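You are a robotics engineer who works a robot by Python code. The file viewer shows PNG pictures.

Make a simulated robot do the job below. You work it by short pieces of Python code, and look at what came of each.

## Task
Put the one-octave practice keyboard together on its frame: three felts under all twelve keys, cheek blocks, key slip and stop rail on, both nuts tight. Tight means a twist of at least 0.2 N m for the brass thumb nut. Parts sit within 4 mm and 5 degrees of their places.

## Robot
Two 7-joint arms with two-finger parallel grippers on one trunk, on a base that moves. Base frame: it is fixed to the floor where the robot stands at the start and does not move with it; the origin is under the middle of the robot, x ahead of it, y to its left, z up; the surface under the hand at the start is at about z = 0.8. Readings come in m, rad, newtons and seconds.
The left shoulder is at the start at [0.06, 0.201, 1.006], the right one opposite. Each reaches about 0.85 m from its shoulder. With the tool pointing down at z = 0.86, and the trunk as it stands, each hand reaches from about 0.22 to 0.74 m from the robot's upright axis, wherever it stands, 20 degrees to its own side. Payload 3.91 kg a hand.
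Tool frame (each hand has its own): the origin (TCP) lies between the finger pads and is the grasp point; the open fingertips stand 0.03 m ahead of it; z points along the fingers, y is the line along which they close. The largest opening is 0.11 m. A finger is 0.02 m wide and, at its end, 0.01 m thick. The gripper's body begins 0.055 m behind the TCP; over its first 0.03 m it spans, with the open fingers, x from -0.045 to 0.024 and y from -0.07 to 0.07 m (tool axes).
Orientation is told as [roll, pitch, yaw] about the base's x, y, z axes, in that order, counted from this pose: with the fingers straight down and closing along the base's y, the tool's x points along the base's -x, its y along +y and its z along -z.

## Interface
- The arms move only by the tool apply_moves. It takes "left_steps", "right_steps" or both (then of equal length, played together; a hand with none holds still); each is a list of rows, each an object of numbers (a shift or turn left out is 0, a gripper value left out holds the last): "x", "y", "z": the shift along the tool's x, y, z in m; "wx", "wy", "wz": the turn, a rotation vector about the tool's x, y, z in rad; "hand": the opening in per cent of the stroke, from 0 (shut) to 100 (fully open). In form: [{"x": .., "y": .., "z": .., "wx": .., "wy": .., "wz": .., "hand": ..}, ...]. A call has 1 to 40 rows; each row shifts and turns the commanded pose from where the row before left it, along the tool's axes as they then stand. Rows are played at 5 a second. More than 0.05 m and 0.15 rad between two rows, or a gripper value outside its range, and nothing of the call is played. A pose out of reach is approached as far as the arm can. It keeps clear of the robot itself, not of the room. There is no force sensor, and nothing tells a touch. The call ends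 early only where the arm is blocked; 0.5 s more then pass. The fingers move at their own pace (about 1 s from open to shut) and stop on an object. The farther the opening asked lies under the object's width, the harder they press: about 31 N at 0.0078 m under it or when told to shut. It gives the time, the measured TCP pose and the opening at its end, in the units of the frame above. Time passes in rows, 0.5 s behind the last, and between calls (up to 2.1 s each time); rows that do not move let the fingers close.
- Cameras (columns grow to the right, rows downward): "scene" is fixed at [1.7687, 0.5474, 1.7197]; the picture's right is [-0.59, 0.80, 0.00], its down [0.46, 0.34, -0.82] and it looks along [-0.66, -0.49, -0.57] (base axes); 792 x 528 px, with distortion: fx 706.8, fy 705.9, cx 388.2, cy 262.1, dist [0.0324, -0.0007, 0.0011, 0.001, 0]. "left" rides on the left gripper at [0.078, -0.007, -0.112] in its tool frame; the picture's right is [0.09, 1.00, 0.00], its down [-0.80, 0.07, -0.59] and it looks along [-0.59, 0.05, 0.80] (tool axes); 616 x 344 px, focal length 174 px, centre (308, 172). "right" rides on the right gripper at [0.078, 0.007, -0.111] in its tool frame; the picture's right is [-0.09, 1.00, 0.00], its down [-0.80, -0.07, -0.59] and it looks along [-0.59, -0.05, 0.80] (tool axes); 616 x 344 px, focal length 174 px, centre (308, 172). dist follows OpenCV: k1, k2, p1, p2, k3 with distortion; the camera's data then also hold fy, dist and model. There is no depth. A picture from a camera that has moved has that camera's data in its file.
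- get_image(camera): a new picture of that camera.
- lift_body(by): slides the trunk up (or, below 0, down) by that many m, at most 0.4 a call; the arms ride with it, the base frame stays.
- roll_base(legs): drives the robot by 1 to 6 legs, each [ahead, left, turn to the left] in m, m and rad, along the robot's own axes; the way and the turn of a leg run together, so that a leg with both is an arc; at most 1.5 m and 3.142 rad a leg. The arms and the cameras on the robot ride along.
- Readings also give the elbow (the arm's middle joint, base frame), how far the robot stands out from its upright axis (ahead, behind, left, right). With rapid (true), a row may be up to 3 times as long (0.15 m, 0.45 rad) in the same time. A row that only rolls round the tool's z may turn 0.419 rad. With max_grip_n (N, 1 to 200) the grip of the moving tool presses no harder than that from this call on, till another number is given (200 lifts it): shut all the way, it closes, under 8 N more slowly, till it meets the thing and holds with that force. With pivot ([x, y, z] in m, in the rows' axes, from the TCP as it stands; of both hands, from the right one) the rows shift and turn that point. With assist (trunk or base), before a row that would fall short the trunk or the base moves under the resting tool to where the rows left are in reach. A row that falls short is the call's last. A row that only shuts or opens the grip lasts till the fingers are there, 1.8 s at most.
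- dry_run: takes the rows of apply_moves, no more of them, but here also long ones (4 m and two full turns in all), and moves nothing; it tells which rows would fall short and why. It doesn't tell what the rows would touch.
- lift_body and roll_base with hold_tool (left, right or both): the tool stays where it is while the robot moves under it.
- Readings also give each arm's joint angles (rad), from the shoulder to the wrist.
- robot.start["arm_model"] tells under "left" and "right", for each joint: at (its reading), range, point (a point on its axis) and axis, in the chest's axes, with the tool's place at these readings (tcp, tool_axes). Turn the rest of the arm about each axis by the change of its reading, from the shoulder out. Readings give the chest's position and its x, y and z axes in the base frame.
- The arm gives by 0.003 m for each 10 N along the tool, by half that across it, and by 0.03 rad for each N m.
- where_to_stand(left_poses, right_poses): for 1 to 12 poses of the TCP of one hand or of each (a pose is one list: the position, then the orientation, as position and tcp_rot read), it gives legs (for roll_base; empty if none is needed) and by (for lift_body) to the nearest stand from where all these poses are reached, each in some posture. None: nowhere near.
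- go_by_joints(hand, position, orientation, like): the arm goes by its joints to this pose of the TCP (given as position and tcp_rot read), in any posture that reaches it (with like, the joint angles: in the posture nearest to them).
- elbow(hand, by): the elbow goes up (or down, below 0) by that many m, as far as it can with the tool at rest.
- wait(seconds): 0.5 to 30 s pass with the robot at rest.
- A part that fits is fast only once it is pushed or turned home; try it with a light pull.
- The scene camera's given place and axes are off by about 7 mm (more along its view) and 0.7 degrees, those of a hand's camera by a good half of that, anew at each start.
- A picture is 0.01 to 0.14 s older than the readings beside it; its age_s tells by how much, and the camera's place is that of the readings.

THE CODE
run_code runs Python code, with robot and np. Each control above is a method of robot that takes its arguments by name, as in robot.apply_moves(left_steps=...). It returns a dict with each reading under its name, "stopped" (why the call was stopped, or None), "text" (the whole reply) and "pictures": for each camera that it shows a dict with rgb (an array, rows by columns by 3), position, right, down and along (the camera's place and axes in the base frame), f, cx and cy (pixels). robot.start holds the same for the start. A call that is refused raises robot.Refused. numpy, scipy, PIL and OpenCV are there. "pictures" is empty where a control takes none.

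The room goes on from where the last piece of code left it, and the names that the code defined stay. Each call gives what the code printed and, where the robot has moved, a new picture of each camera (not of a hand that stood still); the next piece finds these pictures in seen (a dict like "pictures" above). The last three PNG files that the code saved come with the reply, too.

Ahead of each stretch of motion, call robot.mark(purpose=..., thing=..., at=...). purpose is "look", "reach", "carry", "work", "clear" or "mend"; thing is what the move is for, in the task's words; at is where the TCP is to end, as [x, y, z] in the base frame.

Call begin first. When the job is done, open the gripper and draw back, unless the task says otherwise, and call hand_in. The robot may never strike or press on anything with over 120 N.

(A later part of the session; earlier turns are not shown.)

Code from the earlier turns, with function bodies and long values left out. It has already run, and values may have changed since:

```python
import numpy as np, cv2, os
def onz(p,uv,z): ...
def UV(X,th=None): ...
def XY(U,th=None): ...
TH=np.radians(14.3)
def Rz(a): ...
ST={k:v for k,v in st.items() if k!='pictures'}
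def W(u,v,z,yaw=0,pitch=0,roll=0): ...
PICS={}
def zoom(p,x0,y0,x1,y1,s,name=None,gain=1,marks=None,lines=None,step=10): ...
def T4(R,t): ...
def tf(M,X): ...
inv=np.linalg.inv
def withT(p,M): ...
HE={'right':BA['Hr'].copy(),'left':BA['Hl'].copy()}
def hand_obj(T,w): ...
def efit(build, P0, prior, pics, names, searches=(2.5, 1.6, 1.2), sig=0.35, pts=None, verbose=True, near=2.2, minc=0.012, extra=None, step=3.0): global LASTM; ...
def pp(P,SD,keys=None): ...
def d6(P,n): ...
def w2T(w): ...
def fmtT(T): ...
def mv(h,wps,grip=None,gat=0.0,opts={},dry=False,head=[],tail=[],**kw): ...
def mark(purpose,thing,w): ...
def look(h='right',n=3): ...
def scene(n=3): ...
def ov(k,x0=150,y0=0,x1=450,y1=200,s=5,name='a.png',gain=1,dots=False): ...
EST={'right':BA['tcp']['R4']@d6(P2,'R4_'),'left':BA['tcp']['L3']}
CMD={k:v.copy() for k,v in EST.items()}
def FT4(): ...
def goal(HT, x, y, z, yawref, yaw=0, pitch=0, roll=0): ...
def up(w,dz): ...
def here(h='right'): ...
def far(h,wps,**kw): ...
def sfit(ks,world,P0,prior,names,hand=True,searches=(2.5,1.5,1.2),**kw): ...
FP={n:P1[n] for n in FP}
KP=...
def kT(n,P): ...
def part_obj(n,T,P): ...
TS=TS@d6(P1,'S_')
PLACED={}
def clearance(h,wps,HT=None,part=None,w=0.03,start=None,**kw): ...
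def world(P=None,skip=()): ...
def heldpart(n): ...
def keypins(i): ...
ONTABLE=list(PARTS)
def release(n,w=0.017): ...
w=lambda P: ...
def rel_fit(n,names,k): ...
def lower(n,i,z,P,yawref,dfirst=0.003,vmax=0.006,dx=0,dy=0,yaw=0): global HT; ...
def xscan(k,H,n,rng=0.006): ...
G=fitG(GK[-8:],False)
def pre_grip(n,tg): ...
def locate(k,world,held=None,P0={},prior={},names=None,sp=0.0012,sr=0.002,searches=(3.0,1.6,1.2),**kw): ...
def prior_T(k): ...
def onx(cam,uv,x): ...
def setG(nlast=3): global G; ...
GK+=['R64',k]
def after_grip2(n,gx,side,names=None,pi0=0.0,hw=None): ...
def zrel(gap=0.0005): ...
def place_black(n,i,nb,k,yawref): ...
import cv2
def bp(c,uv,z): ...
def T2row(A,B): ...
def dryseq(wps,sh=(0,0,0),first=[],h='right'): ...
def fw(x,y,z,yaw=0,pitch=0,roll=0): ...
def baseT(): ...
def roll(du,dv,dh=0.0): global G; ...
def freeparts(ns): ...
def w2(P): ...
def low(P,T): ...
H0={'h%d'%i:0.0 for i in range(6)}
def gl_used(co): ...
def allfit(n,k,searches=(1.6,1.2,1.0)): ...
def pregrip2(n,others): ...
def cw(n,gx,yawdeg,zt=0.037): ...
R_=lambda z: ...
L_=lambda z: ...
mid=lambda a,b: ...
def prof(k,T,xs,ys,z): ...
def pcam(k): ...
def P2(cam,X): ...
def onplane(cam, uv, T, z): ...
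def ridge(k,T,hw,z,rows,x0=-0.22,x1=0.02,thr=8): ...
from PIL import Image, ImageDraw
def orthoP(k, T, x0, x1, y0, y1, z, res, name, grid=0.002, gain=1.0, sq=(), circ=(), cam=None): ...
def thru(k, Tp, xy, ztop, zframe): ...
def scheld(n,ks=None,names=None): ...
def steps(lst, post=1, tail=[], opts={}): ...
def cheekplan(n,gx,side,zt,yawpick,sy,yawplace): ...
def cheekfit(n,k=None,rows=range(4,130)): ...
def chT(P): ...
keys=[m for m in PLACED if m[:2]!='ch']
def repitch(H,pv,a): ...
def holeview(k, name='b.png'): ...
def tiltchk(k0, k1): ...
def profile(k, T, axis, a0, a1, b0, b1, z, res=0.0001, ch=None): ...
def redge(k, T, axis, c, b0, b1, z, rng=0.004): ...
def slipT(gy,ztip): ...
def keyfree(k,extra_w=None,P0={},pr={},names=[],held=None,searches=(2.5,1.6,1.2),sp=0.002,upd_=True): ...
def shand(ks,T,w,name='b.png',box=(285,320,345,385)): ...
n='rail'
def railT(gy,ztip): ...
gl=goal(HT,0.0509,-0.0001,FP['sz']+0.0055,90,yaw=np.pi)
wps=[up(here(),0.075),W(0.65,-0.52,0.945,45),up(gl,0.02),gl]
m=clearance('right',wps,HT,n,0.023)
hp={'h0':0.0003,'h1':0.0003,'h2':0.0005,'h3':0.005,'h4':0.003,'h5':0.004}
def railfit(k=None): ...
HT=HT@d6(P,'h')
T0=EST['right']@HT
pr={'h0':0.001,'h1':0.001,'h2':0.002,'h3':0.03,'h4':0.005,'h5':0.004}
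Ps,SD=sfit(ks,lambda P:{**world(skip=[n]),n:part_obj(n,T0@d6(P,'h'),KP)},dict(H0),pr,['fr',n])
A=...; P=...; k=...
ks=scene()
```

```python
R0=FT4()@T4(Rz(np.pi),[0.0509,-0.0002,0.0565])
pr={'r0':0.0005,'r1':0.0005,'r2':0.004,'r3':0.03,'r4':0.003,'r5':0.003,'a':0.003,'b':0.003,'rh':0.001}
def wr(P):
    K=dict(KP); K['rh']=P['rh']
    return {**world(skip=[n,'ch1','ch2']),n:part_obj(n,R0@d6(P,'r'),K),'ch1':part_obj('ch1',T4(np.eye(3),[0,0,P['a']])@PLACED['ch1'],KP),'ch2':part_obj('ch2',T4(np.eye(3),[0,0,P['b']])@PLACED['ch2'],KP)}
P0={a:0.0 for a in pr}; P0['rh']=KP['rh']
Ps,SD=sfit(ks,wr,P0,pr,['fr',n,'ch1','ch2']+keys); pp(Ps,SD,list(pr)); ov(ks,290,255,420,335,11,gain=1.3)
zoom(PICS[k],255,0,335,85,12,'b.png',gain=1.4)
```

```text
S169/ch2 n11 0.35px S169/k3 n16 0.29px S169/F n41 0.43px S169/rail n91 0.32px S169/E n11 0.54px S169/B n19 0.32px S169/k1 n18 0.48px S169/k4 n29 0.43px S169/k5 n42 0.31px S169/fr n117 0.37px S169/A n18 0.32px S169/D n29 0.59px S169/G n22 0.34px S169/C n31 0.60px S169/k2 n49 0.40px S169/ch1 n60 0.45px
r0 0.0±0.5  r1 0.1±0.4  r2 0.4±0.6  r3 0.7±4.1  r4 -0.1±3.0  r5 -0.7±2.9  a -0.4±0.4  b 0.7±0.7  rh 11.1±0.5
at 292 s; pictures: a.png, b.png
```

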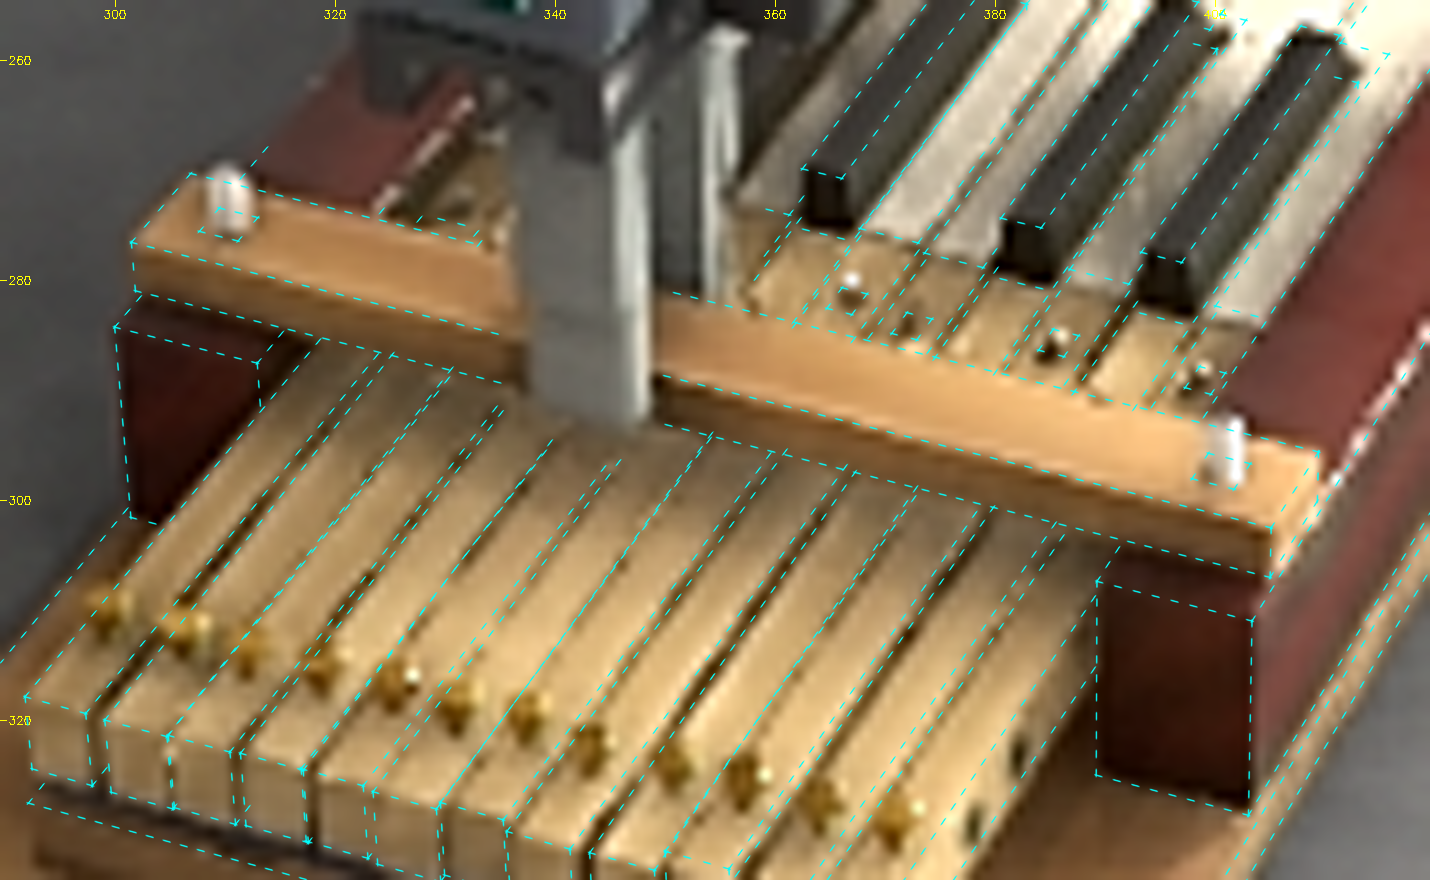

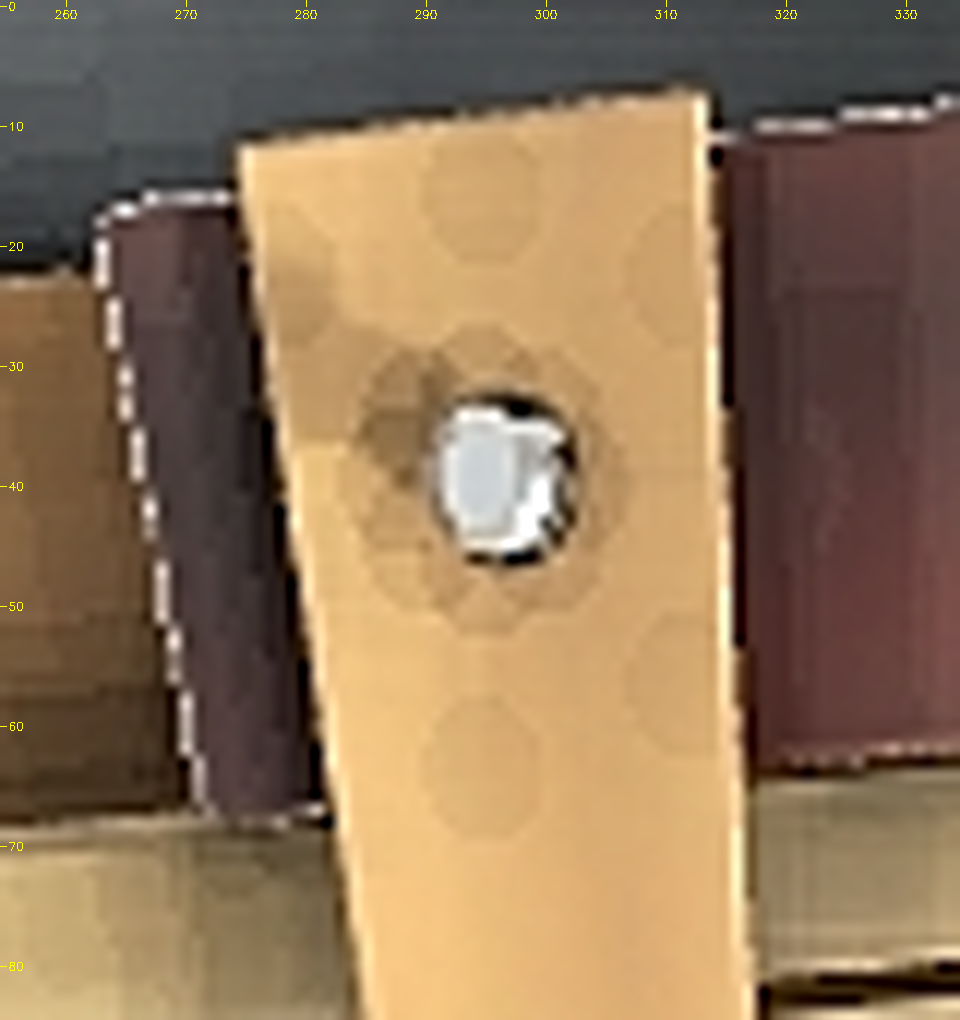

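```python
def ridgeY(k,T,x0,x1,y,z,rng=0.003):
    t,o=profile(k,T,1,y-rng,y+rng,x0,x1,z,res=0.00005); g_=o[:,1]+o[:,2]; hp_=g_-0.5*(np.roll(g_,20)+np.roll(g_,-20)); hp_[:20]=hp_[-20:]=-99; return t[hp_.argmax()]
for kk in ('R163','R164','R166','R168'):
    cz=tf(inv(FT4()),(PICS[kk]['T']@HE['right'])[:3,3]); out=[]
    for x0,x1 in ((0.0,0.035),(-0.04,0.0),(-0.08,-0.04)):
        a,b=ridgeY(kk,FT4(),x0,x1,-0.1125,0.0543),ridgeY(kk,FT4(),x0,x1,-0.0831,0.0543); out.append((round(a*1000,2),round(b*1000,2),round((b-a)*1000,2)))
    print(kk,'cam',np.round(cz*1000,1),np.array(out).tolist())
for kk in ('R155','R156','R157','R159'):
    cz=tf(inv(FT4()),(PICS[kk]['T']@HE['right'])[:3,3]); out=[]
    for x0,x1 in ((-0.17,-0.14),(-0.14,-0.10),(-0.10,-0.06)):
        a,b=ridgeY(kk,FT4(),x0,x1,-0.1125,0.0543),ridgeY(kk,FT4(),x0,x1,-0.0831,0.0543); out.append((round(a*1000,2),round(b*1000,2),round((b-a)*1000,2)))
    print(kk,'cam',np.round(cz*1000,1),np.array(out).tolist())
zoom(PICS['R168'],430,185,510,230,14,'a.png',gain=1.0)
zoom(PICS['R161'],430,205,590,300,8,'b.png',gain=1.8)
```

```text
R163 cam [ 44.1 -94.6 237.2] [[-112.65, -83.2, 29.45], [-112.65, -83.05, 29.6], [-112.65, -83.1, 29.55]]
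R164 cam [ 43.6 -95.2 225.5] [[-112.8, -83.35, 29.45], [-112.85, -83.35, 29.5], [-112.8, -83.45, 29.35]]
R166 cam [ 43.7 -95.2 217.5] [[-112.8, -83.4, 29.4], [-112.85, -83.35, 29.5], [-111.1, -83.35, 27.75]]
R168 cam [ 43.5 -95.2 209. ] [[-112.75, -83.3, 29.45], [-112.8, -83.3, 29.5], [-112.35, -83.3, 29.05]]
R155 cam [-159.6 -101.   231.6] [[-113.8, -83.9, 29.9], [-113.65, -83.95, 29.7], [-113.5, -81.85, 31.65]]
R156 cam [-174.9 -102.9  198.1] [[-112.55, -82.95, 29.6], [-112.6, -81.1, 31.5], [-112.6, -81.3, 31.3]]
R157 cam [-174.9 -102.4  188. ] [[-112.5, -82.9, 29.6], [-112.5, -81.1, 31.4], [-112.5, -81.25, 31.25]]
R159 cam [-175.3 -105.   240.9] [[-112.5, -82.95, 29.55], [-112.55, -83.05, 29.5], [-112.55, -83.2, 29.35]]
at 292 s; pictures: a.png, b.png
```

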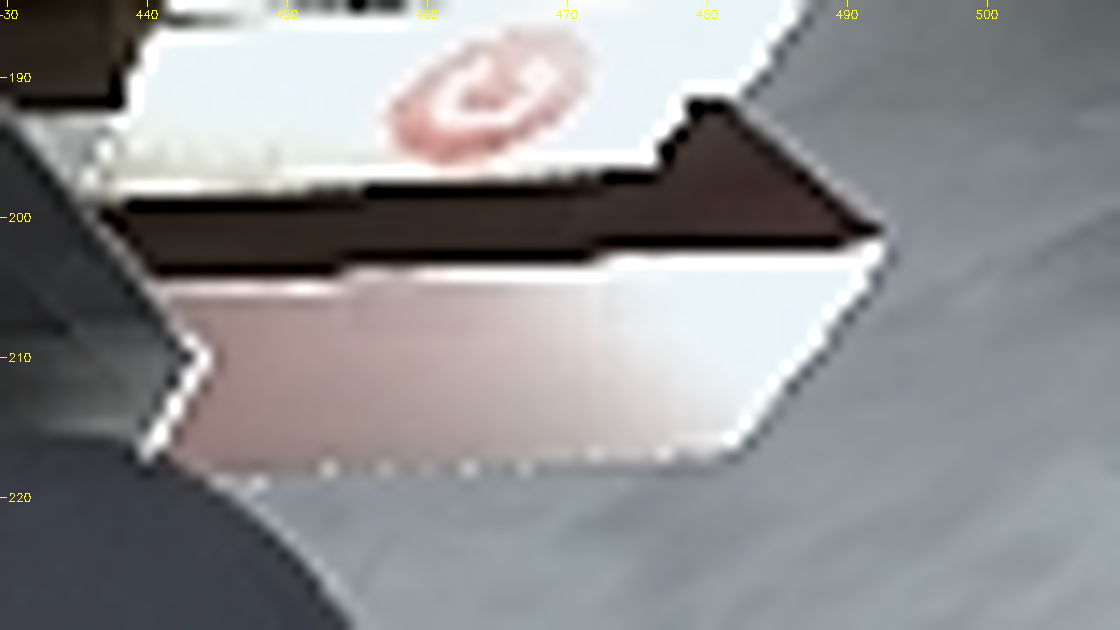

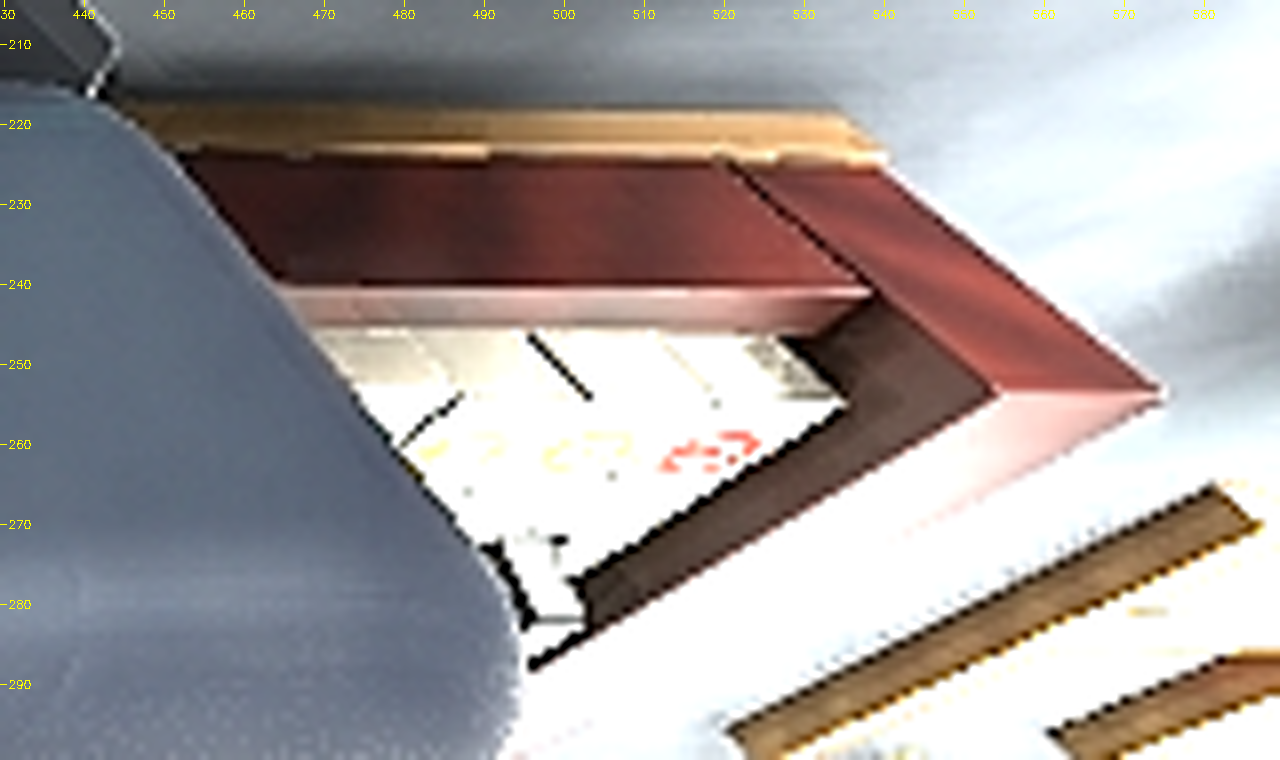

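```python
print('cmd-actual',np.round(UV((G@CMD['right'])[:3,3]-EST['right'][:3,3])*1000,1))
release('stop rail',0.030)
k=look(); pr={'r0':0.0007,'r1':0.0007,'r2':0.004,'r3':0.003,'r4':0.003,'r5':0.004}
P,SD,T=keyfree(k,lambda P:{n:part_obj(n,R0@d6(P,'r'),KP)},{a:0.0 for a in pr},pr,[n],searches=(4,2,1.2)); pp(P,SD,list(pr))
ks=scene(); pr={'r0':0.0005,'r1':0.0005,'r2':0.004,'r3':0.03,'r4':0.003,'r5':0.003,'a':0.003,'b':0.003,'rh':0.0003}
Ps,SD=sfit(ks,wr,P0,pr,['fr',n,'ch1','ch2']+keys); pp(Ps,SD,list(pr)); ov(ks,290,255,420,335,11,gain=1.3)
```

```text
cmd-actual [-0.2 -0.1 -4.6]
right t=292.7 uvz=(0.8188 -0.4101 0.8882) roll 0.11 pitch 0.29 yaw 90.38 grip 0.0297 elbow [ 0.661 -0.385  1.361] q [ 0.86  0.48 -0.33  1.82 -0.    0.54 -1.72]
R170/k3 n136 0.35px R170/F n68 0.29px R170/E n73 0.30px R170/B n139 0.33px R170/rail n165 0.28px R170/k1 n214 0.42px R170/k5 n39 0.33px R170/fr n66 0.19px R170/A n113 0.36px R170/G n120 0.44px R170/C n4 0.07px R170/k2 n138 0.39px R170/D n25 0.35px
R170 vis (0.8201 -0.4098 0.8884) r0.17 p0.27 y90.18 | read-vis [ 1.2  1.  -0.2  1.4 -0.3 -1.9] pred-vis [ 0.2  0.5 -3.3  1.3 -0.4  0.6]
r0 0.6±0.2  r1 0.1±0.2  r2 1.2±0.8  r3 0.2±3.0  r4 0.0±3.0  r5 1.0±2.0
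S171/ch2 n11 0.17px S171/k3 n16 0.29px S171/F n41 0.45px S171/rail n86 0.33px S171/E n12 0.52px S171/B n19 0.31px S171/k1 n18 0.48px S171/k4 n28 0.44px S171/k5 n40 0.30px S171/fr n116 0.36px S171/A n18 0.35px S171/D n29 0.60px S171/G n20 0.32px S171/C n33 0.60px S171/k2 n49 0.40px S171/ch1 n60 0.46px
r0 0.0±0.5  r1 0.1±0.4  r2 0.6±0.5  r3 0.7±4.1  r4 -0.0±3.0  r5 -0.7±2.9  a -0.3±0.4  b 0.4±0.7  rh 10.8±0.3
at 293 s; pictures: scene, right, a.png
```

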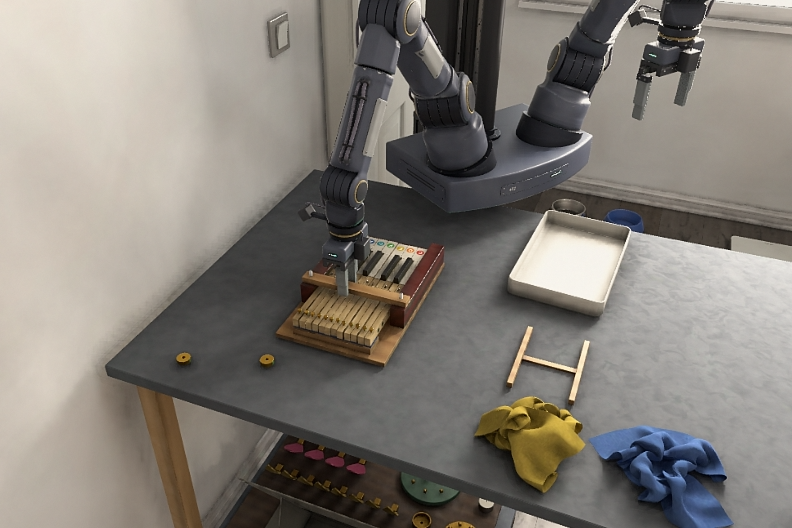

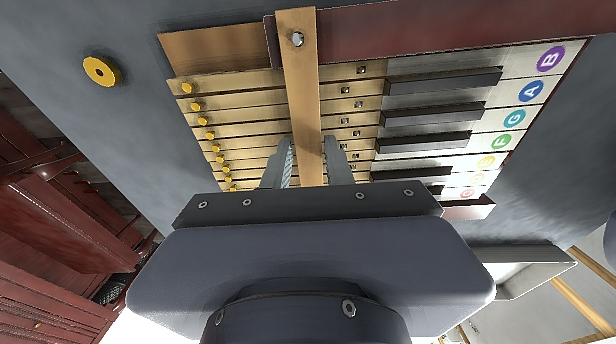

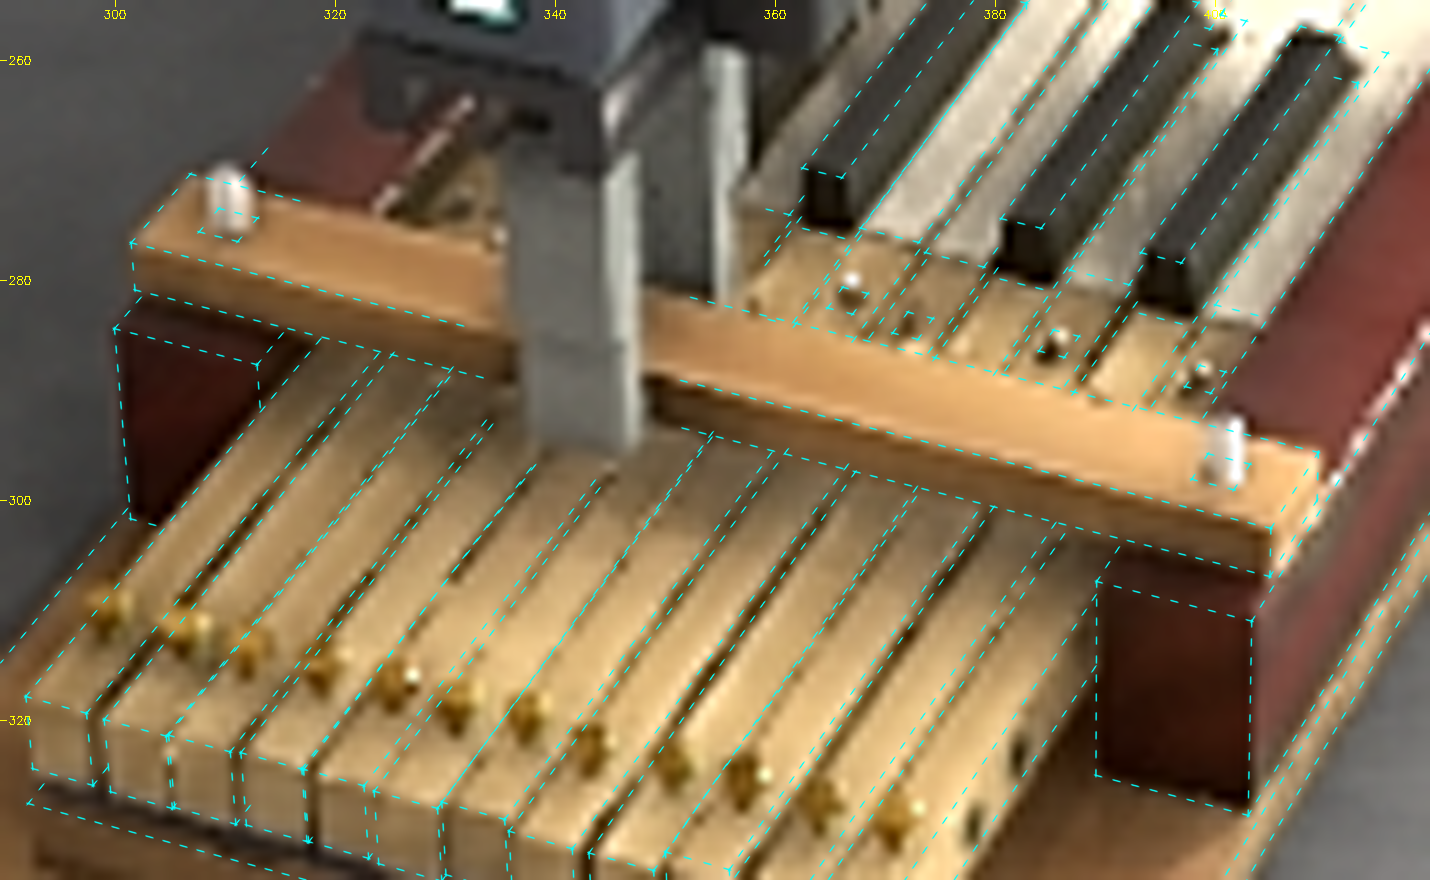

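```python
def onX(k,uv,x,ax=0):
    cam=pcam(k); a=tf(inv(FT4()),onz(cam,uv,0.0).reshape(-1,3))[0]; b=tf(inv(FT4()),onz(cam,uv,0.5).reshape(-1,3))[0]; t=(x-a[ax])/(b[ax]-a[ax]); return np.round((a+(b-a)*t)*1000,1)
for nm,uv in (('board bottom',(500,217.6)),('board top',(500,223.6)),('cheek bottom outer',(539.7,225.2)),('cheek top outer',(574,253.3)),('cheek top inner',(554.3,253.3)),('slip top',(500,240.3)),('slip bottom',(500,224.2))):
    print(nm,onX('R161',uv,-0.177 if 'board' in nm else -0.1752))
# left cheek's inner top edge and C key's outer edge, seen from the right
for nm,uv,y in (('cheek inner top',(470,202.9),0.0833),('cheek outer top',(470,217.4),0.1127),('C key edge',(465,197.0),0.0816)):
    print(nm,onX('R168',uv,y,1))
# free height fit of the cheeks on the table, in earlier side views
for kk,nn,T0 in (('R106','ch1',kT('ch1',dict(ch1u=0.525,ch1v=-0.3858,ch1y=-1.585))),('R100','ch1',kT('ch1',dict(ch1u=0.525,ch1v=-0.3858,ch1y=-1.585))),('R88','ch1',kT('ch1',dict(ch1u=0.525,ch1v=-0.3858,ch1y=-1.585))),('R86','ch2',kT('ch2',dict(ch2u=0.5617,ch2v=-0.5618,ch2y=0.0086)))):
    def bld(P):
        K=dict(KP); K['ch']=P['ch']; K['cw']=0.0149
        return {kk:(pcam(kk),{nn:part_obj(nn,T0@T4(Rz(P['a']),[P['x'],P['y'],0]),K),'hand':hand_obj(PICS[kk]['T'],PICS[kk]['w'])})}
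    P,SD=efit(bld,dict(ch=0.046,x=0,y=0,a=0),dict(ch=0.004,x=0.0015,y=0.0015,a=0.004),[kk],[nn],searches=(3,2,1.2),verbose=False); print(kk,end=' '); pp(P,SD)
```

```text
board bottom [-177.    62.1   -1.4]
board top [-177.    51.7   10.1]
cheek bottom outer [-175.2  114.4   10.3]
cheek top outer [-175.2  112.4   54.3]
cheek top inner [-175.2   85.2   54.7]
slip top [-175.2   28.5   37.1]
slip bottom [-175.2   53.2    9.8]
cheek inner top [-145.7   83.3   55.3]
cheek outer top [-158.7  112.7   55.2]
C key edge [-145.1   81.6   46.5]
R106 ch 41.2±0.6  x -2.0±0.6  y -0.3±0.1  a 4.9±1.6
R100 ch 43.8±0.3  x -0.0±1.5  y 0.3±0.3  a 2.8±2.0
R88 ch 44.6±0.2  x 0.3±0.2  y 0.5±0.2  a 5.3±1.5
R86 ch 44.7±0.5  x -0.0±0.2  y 0.6±0.4  a 0.9±3.0
at 293 s; pictures: none, as the robot has not moved
```

```python
import inspect
ks=scene(); print(ks)
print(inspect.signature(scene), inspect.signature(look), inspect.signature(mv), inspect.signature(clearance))
PLACED['rail']=R0@T4(np.eye(3),[0,0,0.0007]) if 'R0' in globals() else None
print(PLACED.keys(), ONTABLE.keys() if hasattr(ONTABLE,'keys') else ONTABLE)
print(fmtT(PLACED['rail']), fmtT(inv(FT4())@PLACED['rail']))
zoom(PICS[ks],0,0,792,528,1.6,'a.png',1.0)
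print(ST)
```

```text
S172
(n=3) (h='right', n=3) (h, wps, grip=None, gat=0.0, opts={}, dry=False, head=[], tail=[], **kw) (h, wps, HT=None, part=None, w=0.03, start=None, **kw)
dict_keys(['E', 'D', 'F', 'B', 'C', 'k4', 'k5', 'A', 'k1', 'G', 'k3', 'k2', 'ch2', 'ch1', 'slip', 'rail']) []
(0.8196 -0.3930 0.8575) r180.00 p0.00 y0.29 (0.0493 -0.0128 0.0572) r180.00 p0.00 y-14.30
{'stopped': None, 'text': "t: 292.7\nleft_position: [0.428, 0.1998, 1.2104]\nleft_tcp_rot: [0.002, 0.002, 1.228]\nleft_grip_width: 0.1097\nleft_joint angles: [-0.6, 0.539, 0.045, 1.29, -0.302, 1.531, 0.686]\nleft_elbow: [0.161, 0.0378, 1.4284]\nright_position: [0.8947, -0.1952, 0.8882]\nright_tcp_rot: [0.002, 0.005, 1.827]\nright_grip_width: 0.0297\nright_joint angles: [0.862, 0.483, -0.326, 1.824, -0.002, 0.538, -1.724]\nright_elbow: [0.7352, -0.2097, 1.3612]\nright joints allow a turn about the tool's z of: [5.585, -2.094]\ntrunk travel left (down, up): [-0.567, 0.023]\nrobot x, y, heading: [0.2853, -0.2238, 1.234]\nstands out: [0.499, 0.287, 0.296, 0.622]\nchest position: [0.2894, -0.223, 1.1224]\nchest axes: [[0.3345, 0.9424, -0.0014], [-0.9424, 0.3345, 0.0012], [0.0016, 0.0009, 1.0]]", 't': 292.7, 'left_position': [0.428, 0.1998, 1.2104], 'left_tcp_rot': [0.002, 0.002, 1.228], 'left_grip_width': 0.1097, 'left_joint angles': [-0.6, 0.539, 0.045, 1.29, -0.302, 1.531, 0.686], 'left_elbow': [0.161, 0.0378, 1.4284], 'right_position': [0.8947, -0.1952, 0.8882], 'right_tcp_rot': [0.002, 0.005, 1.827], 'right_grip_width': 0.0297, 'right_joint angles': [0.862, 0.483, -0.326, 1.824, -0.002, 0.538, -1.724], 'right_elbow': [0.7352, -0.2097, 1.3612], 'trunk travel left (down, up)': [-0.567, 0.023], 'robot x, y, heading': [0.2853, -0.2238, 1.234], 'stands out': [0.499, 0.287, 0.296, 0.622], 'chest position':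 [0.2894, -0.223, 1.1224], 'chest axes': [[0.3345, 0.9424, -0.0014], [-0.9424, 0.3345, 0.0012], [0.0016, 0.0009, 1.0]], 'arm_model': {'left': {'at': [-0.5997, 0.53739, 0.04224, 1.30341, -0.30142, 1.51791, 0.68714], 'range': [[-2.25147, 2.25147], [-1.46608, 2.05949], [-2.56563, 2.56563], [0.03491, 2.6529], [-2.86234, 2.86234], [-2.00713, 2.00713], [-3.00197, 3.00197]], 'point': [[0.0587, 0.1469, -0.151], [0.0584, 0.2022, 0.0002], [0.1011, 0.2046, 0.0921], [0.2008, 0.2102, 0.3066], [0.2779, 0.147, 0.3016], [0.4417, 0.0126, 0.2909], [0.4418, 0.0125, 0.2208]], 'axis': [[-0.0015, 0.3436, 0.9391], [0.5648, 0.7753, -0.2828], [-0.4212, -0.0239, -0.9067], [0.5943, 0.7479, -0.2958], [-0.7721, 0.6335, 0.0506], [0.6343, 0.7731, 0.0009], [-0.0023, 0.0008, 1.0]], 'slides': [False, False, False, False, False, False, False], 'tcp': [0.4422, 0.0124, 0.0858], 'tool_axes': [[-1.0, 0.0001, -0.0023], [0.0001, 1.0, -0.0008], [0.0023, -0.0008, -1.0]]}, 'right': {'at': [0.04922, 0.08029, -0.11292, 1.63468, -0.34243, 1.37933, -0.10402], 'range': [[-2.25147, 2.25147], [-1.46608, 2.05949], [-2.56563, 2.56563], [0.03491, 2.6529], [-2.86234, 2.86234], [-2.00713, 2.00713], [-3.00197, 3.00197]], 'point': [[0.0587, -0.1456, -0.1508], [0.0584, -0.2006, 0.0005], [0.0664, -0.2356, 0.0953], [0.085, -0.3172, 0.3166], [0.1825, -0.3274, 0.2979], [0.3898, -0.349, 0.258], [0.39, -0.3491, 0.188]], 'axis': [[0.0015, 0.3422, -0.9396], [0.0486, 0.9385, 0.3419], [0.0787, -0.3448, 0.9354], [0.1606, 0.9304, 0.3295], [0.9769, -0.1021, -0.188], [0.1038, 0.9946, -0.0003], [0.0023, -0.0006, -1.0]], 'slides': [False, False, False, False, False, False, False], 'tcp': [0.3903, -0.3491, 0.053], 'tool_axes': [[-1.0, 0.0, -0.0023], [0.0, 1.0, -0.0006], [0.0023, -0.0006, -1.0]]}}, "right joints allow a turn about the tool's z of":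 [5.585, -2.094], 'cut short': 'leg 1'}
at 293 s; pictures: a.png
```

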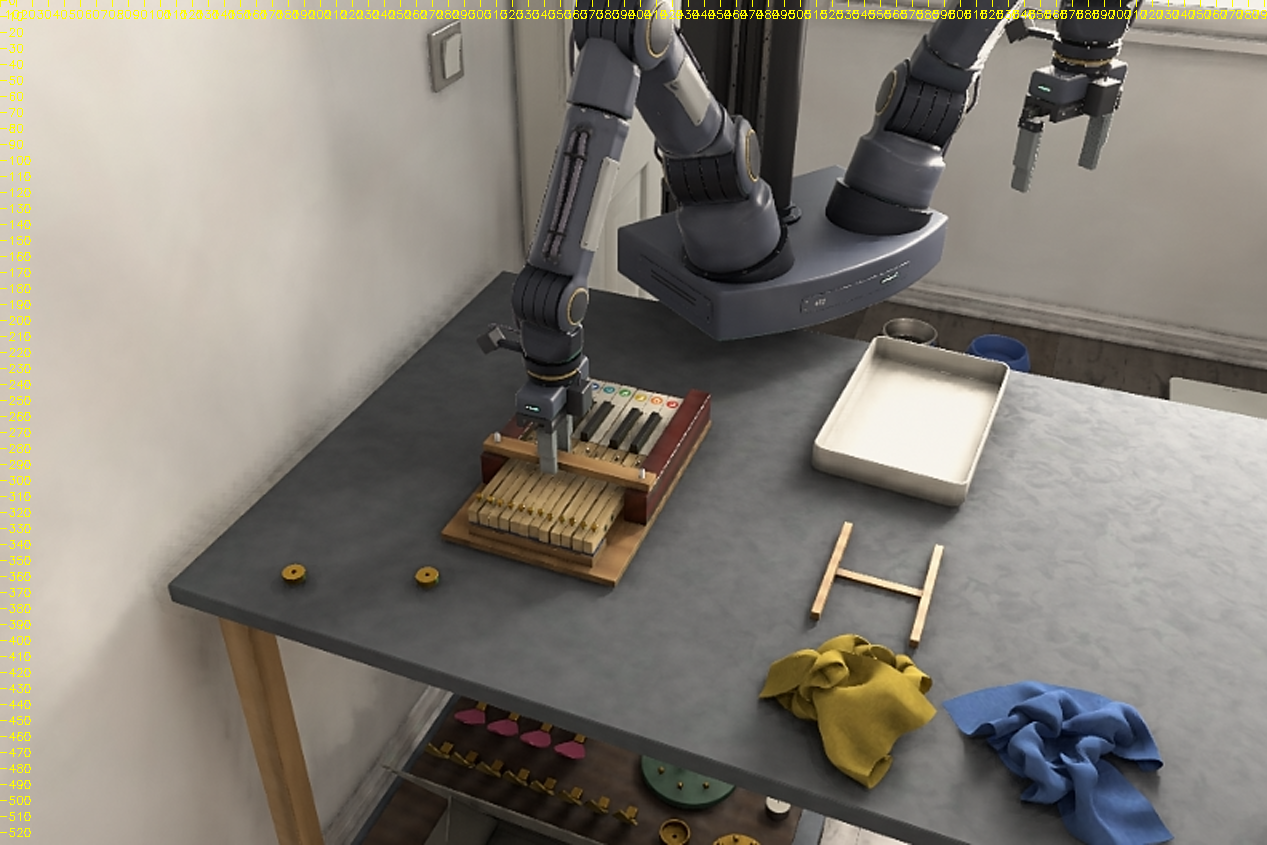

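```python
zoom(PICS[ks],250,345,285,375,24,'a.png',1.3)
zoom(PICS[ks],165,343,200,373,24,'b.png',1.3)
zoom(PICS[ks],290,255,420,330,9,'c.png',1.3)
sc_=withT(PICS[ks],TS)
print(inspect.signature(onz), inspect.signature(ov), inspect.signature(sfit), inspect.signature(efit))
print([k for k in PICS][-30:])
```

```text
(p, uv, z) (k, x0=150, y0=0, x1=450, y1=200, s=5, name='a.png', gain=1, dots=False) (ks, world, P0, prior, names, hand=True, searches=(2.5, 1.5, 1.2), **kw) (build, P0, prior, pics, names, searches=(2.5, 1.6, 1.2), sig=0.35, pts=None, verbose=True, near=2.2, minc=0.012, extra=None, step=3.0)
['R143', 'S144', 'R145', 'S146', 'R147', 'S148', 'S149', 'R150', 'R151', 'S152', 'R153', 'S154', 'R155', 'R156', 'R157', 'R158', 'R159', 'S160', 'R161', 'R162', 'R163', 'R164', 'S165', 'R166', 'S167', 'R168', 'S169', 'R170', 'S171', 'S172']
at 293 s; pictures: a.png, b.png, c.png
```

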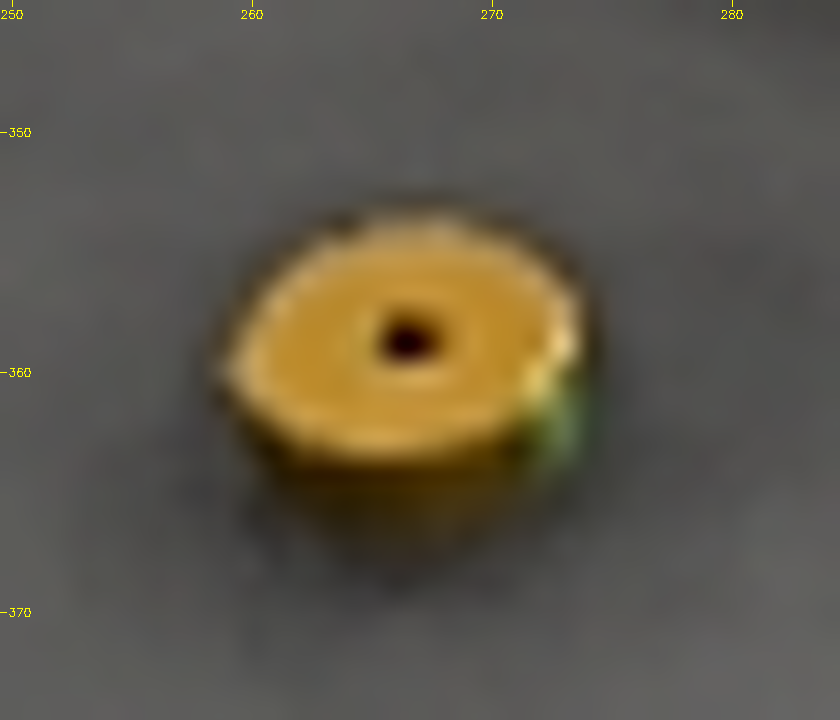

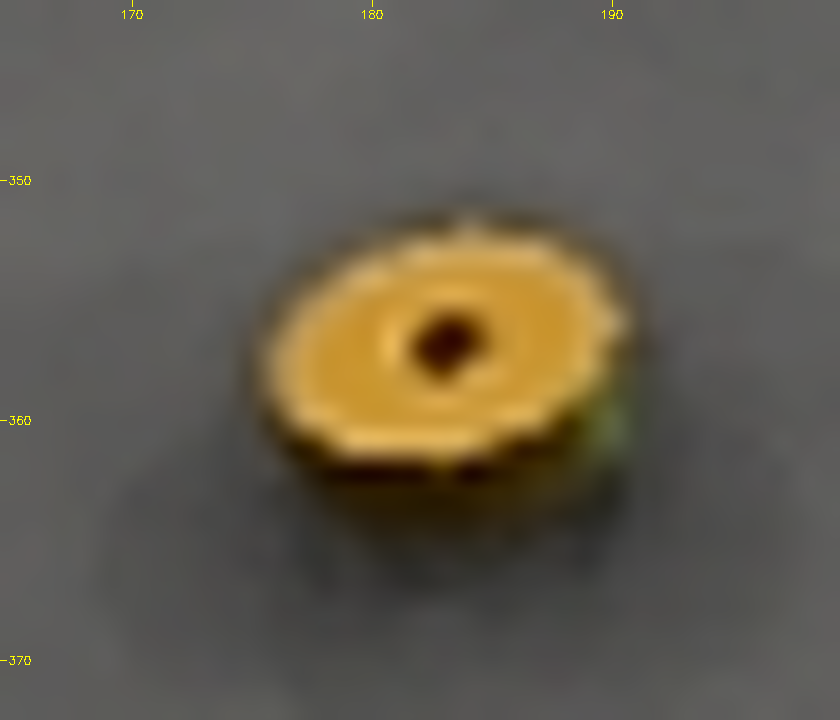

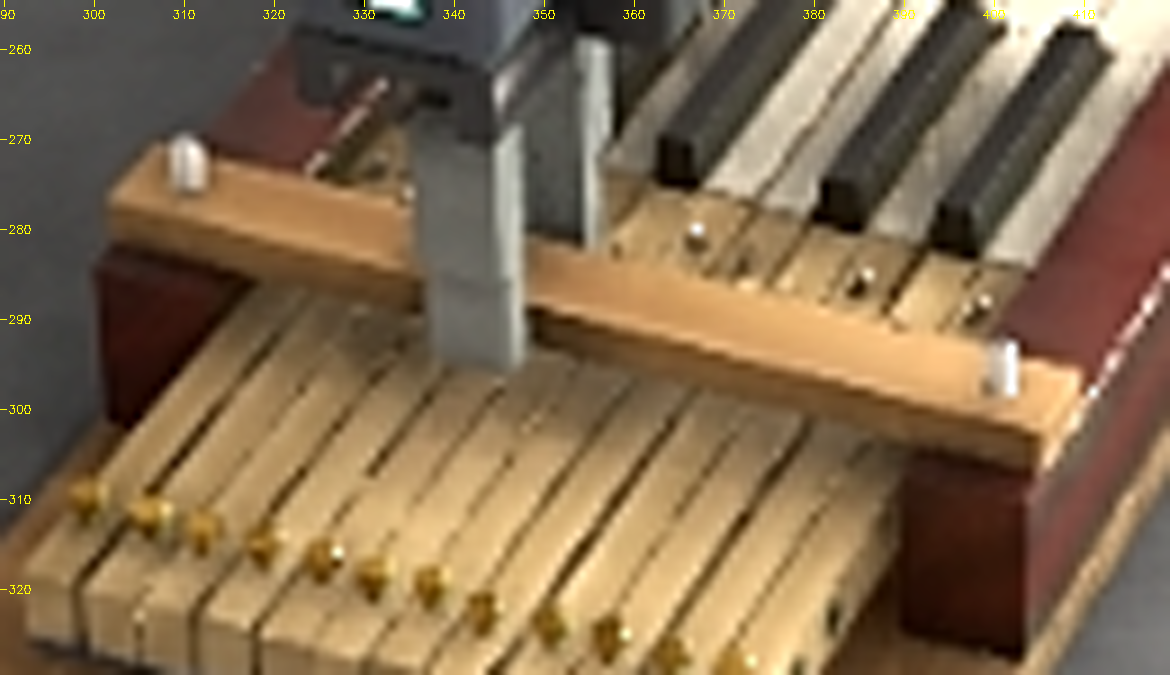

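```python
N1=np.array([*XY(np.array([1.018,-0.4824,0]))[:2],0.812]); N2=np.array([*XY(np.array([1.073,-0.630,0]))[:2],0.812])
print(UV(onz(sc_,np.array([[266.5,358.7]]),0.812)),UV(onz(sc_,np.array([[183.0,356.7]]),0.812)))
for nm,N in (('n1',N1),('n2',N2)):
    L=[]
    for k,p in PICS.items():
        if k[0]=='R' and 'T' in p:
            c=pcam(k); d=np.linalg.norm(N-np.array(c['position'])); uv=P2(c,N[None])[0]
            dep=(N-np.array(c['position']))@np.array(c['along'])
            if dep>0 and 5<uv[0]<610 and 5<uv[1]<340: L.append((round(dep,3),round(d,3),k,uv.round(0),round(np.degrees(np.arcsin((c['position'][2]-N[2])/d)))))
    L.sort(key=lambda a:a[0]); print(nm); [print(l) for l in L[:14]]
```

```text
[[ 1.01938998 -0.4832627   0.812     ]] [[ 1.07350112 -0.62992722  0.812     ]]
n1
(np.float64(0.118), np.float64(0.162), 'R153', array([270.,  11.]), 79)
(np.float64(0.133), np.float64(0.183), 'R151', array([271.,  13.]), 79)
(np.float64(0.17), np.float64(0.282), 'R170', array([100.,  73.]), 43)
(np.float64(0.172), np.float64(0.285), 'R168', array([103.,  73.]), 44)
(np.float64(0.179), np.float64(0.291), 'R166', array([111.,  72.]), 45)
(np.float64(0.186), np.float64(0.296), 'R164', array([118.,  71.]), 46)
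(np.float64(0.194), np.float64(0.305), 'R163', array([127.,  69.]), 48)
(np.float64(0.196), np.float64(0.28), 'R150', array([405.,  23.]), 67)
(np.float64(0.216), np.float64(0.328), 'R24', array([506., 190.]), 29)
(np.float64(0.217), np.float64(0.327), 'R25', array([504., 190.]), 29)
(np.float64(0.222), np.float64(0.427), 'R29', array([594., 178.]), 24)
(np.float64(0.224), np.float64(0.253), 'R15', array([394., 198.]), 40)
(np.float64(0.224), np.float64(0.253), 'R16', array([394., 198.]), 40)
(np.float64(0.224), np.float64(0.252), 'R17', array([394., 198.]), 40)
n2
(np.float64(0.196), np.float64(0.232), 'R69', array([407., 218.]), 35)
(np.float64(0.198), np.float64(0.234), 'R67', array([408., 219.]), 35)
(np.float64(0.272), np.float64(0.492), 'R32', array([ 63., 258.]), 16)
(np.float64(0.284), np.float64(0.536), 'R31', array([575., 254.]), 16)
(np.float64(0.285), np.float64(0.536), 'R30', array([573., 253.]), 16)
(np.float64(0.293), np.float64(0.578), 'R42', array([ 27., 258.]), 15)
(np.float64(0.297), np.float64(0.645), 'R3', array([ 8., 28.]), 37)
(np.float64(0.301), np.float64(0.455), 'R24', array([489., 251.]), 21)
(np.float64(0.302), np.float64(0.455), 'R25', array([488., 251.]), 21)
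(np.float64(0.307), np.float64(0.385), 'R17', array([408., 256.]), 25)
(np.float64(0.307), np.float64(0.384), 'R18', array([407., 256.]), 25)
(np.float64(0.307), np.float64(0.543), 'R29', array([553., 242.]), 19)
(np.float64(0.308), np.float64(0.386), 'R15', array([408., 256.]), 25)
(np.float64(0.308), np.float64(0.386), 'R16', array([408., 256.]), 25)
at 293 s; pictures: none, as the robot has not moved
```

```python
def crop(k,N,r=22,s=12,gain=1.4):
    c=pcam(k); uv=P2(c,N[None])[0]; im=np.asarray(PICS[k]['rgb'],np.float32)
    M=np.array([[1/s,0,uv[0]-r],[0,1/s,uv[1]-r]],np.float32)
    return np.clip(cv2.warpAffine(im,M,(2*r*s,2*r*s),flags=cv2.INTER_CUBIC|cv2.WARP_INVERSE_MAP)*gain,0,255).astype(np.uint8)
Image.fromarray(np.hstack([crop('R153',N1,22,10),crop('R151',N1,22,10),crop('R170',N1,22,10)])).save('a.png')
Image.fromarray(np.hstack([crop('R15',N1,22,10),crop('R24',N1,22,10),crop('R69',N2,22,10)])).save('b.png')
TT=T4(Rz(TH),[0,0,0])
orthoP('R151',TT,1.018-0.02,1.018+0.02,-0.4824-0.02,-0.4824+0.02,0.812,0.00005,'c.png',0.002,1.4,circ=[(1.018,-0.4824,0.013)]);
```

```text
at 293 s; pictures: a.png, b.png, c.png
```

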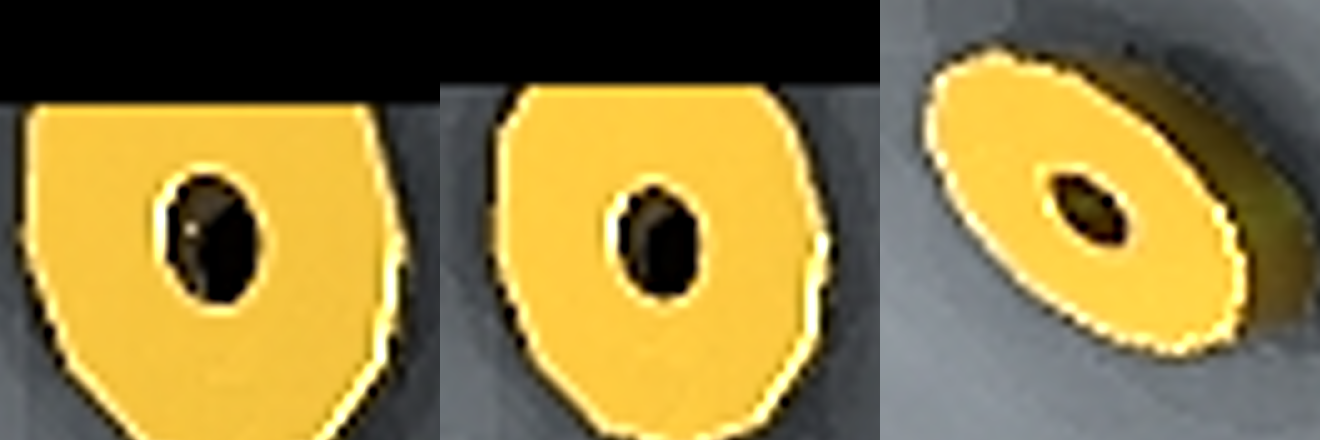

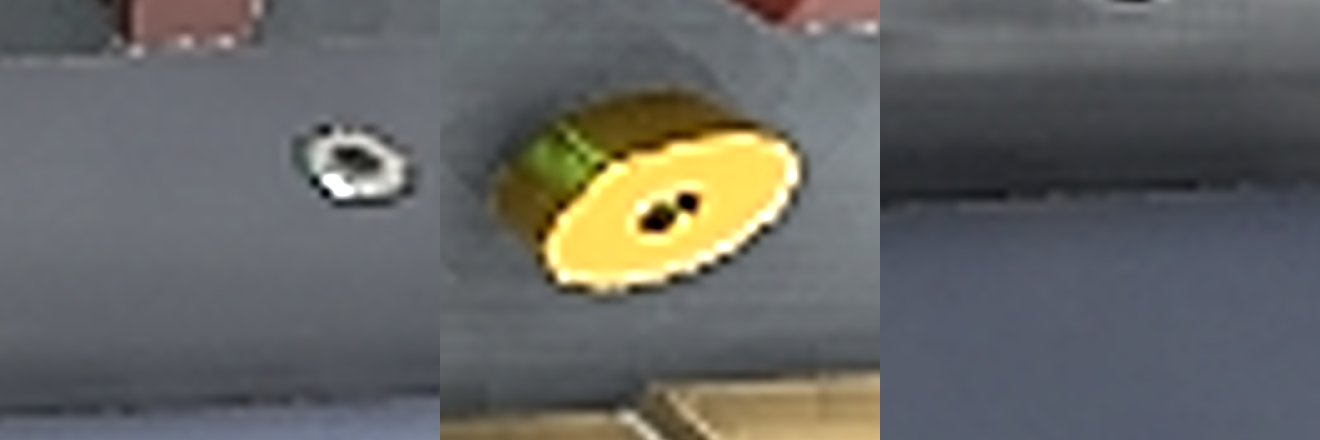

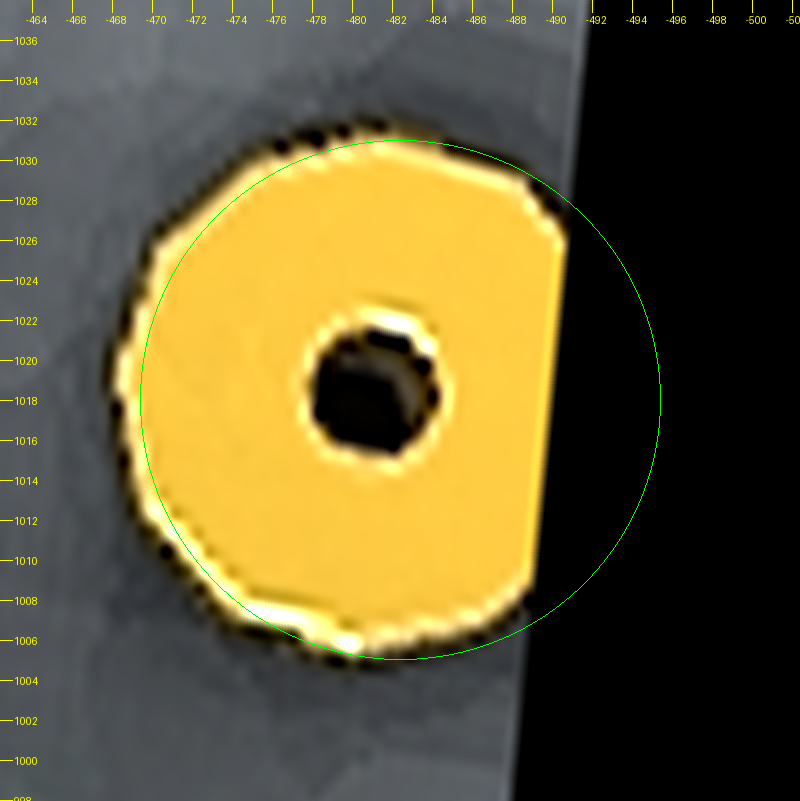

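```python
from scipy.optimize import least_squares
from scipy import ndimage as ndi
def nut_edge(k,N,r=26,cam=None,S=6,thr=0.5):
    # sub-pixel outline of the bright top face and of the hole
    c=cam or pcam(k); uv=P2(c,N[None])[0]; im=np.asarray(PICS[k]['rgb'],np.float32)
    M=np.array([[1/S,0,uv[0]-r],[0,1/S,uv[1]-r]],np.float32)
    a=cv2.warpAffine(im,M,(2*r*S,2*r*S),flags=cv2.INTER_CUBIC|cv2.WARP_INVERSE_MAP,borderMode=cv2.BORDER_REPLICATE)
    g=a[...,0]*0.6+a[...,1]*0.4
    y=(a[...,0]-a[...,2]); top=np.median(g[(y>0.7*y.max())]); bg=np.median(g[y<10]) if (y<10).any() else 50
    m=(g>bg+(top-bg)*thr)&(y>15)
    lab,n=ndi.label(m); i=np.argmax(ndi.sum(m,lab,range(1,n+1)))+1; m=(lab==i).astype(np.uint8)
    cs,hh=cv2.findContours(m,cv2.RETR_CCOMP,cv2.CHAIN_APPROX_NONE); cs=sorted(cs,key=lambda q:-len(q))
    out=[q[:,0,:]/S+uv-r for q in cs[:2]]
    Hh,Ww=im.shape[:2]
    return [q[(q[:,1]>1.0)&(q[:,0]>1)&(q[:,0]<Ww-2)][::3] for q in out]
def polyr(a,a0,R): 
    d=((a-a0)%(np.pi/6))-np.pi/12; return R*np.cos(np.pi/12)/np.cos(d)
def nutfit(ks_,N,z=None,a0=None):
    E={k:nut_edge(k,N,cam=(sc_ if k[0]=='S' else None),r=(26 if k[0]=='R' else 14)) for k in ks_}
    def res(p):
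        o=[]
        for k in ks_:
            c=sc_ if k[0]=='S' else pcam(k)
            X=UV(onz(c,E[k][0],p[2] if z is None else z))[:,:2]-p[:2]; o.append((np.hypot(*X.T)-polyr(np.arctan2(X[:,1],X[:,0]),p[4],p[3]))/np.sqrt(len(X))*1000)
        return np.concatenate(o)
    best=None
    for a in ([0,0.17,0.35] if a0 is None else [a0]):
        s=least_squares(res,[*UV(N)[:2],N[2],0.013,a],loss='soft_l1',f_scale=0.03,x_scale=[1e-3,1e-3,1e-3,1e-3,0.1])
        if best is None or s.cost<best.cost: best=s
    p=best.x; print(ks_,'uv %.4f %.4f z %.4f R %.4f corner at %.1f deg  rms %.2f'%(p[0],p[1],p[2],p[3],np.degrees(p[4])%30,np.sqrt((best.fun**2).sum()/len(ks_)))); return p
for kk in (['R151'],['R153'],['R170'],['R150'],['R24'],[ks]): nutfit(kk,N1,z=0.812)
p1=nutfit(['R151','R153','R170','R168','R24','R25',ks],N1)
nutfit([ks],N2,z=p1[2]);
```

```text
['R151'] uv 1.0183 -0.4810 z 1.1577 R 0.0129 corner at 25.8 deg  rms 0.12
['R153'] uv 1.0187 -0.4815 z 0.8000 R 0.0130 corner at 26.1 deg  rms 0.10
['R170'] uv 1.0184 -0.4832 z 0.8015 R 0.0129 corner at 25.2 deg  rms 0.19
['R150'] uv 1.0181 -0.4824 z 43.8624 R 0.0129 corner at 25.3 deg  rms 0.18
['R24'] uv 1.0183 -0.4812 z 0.8212 R 0.0132 corner at 26.5 deg  rms 0.45
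['S172'] uv 1.0193 -0.4833 z 0.8121 R 0.0130 corner at 16.0 deg  rms 0.43
['R151', 'R153', 'R170', 'R168', 'R24', 'R25', 'S172'] uv 1.0186 -0.4825 z 0.8117 R 0.0133 corner at 25.8 deg  rms 0.73
['S172'] uv 1.0736 -0.6299 z 0.8935 R 0.0128 corner at 4.5 deg  rms 0.26
at 293 s; pictures: none, as the robot has not moved
```

```python
N1u=np.array([1.0184,-0.4820,0.8118]); YN1=130.6
w0=here(); print(w0, fmtT(EST['right']), fmtT(G@CMD['right']))
wps=[up(w0,0.022),W(0.835,-0.415,0.932,95),W(0.93,-0.452,0.925,115),W(1.005,-0.478,0.89,YN1-1),W(N1u[0],N1u[1],0.862,YN1)]
r=far('right',wps,grip=0.040,gat=0.3,dry=True); print(r if not isinstance(r,dict) else r.get('text'))
print(clearance('right',wps,w=0.04))
```

```text
[ 0.89596507 -0.1945689   0.88839273  0.00305151  0.00476788  1.82358668] (0.8201 -0.4098 0.8884) r0.17 p0.27 y90.18 (0.8195 -0.4101 0.8871) r0.00 p0.32 y90.37
9 every row is in reach
None
clear {'wall': 0.209, 'chest': 0.275, 'stud': 0.052}
{'wall': np.float64(0.2085496427485365), 'chest': np.float64(0.2754626632551904), 'stud': np.float64(0.051798657153208576)}
at 293 s; pictures: scene
```

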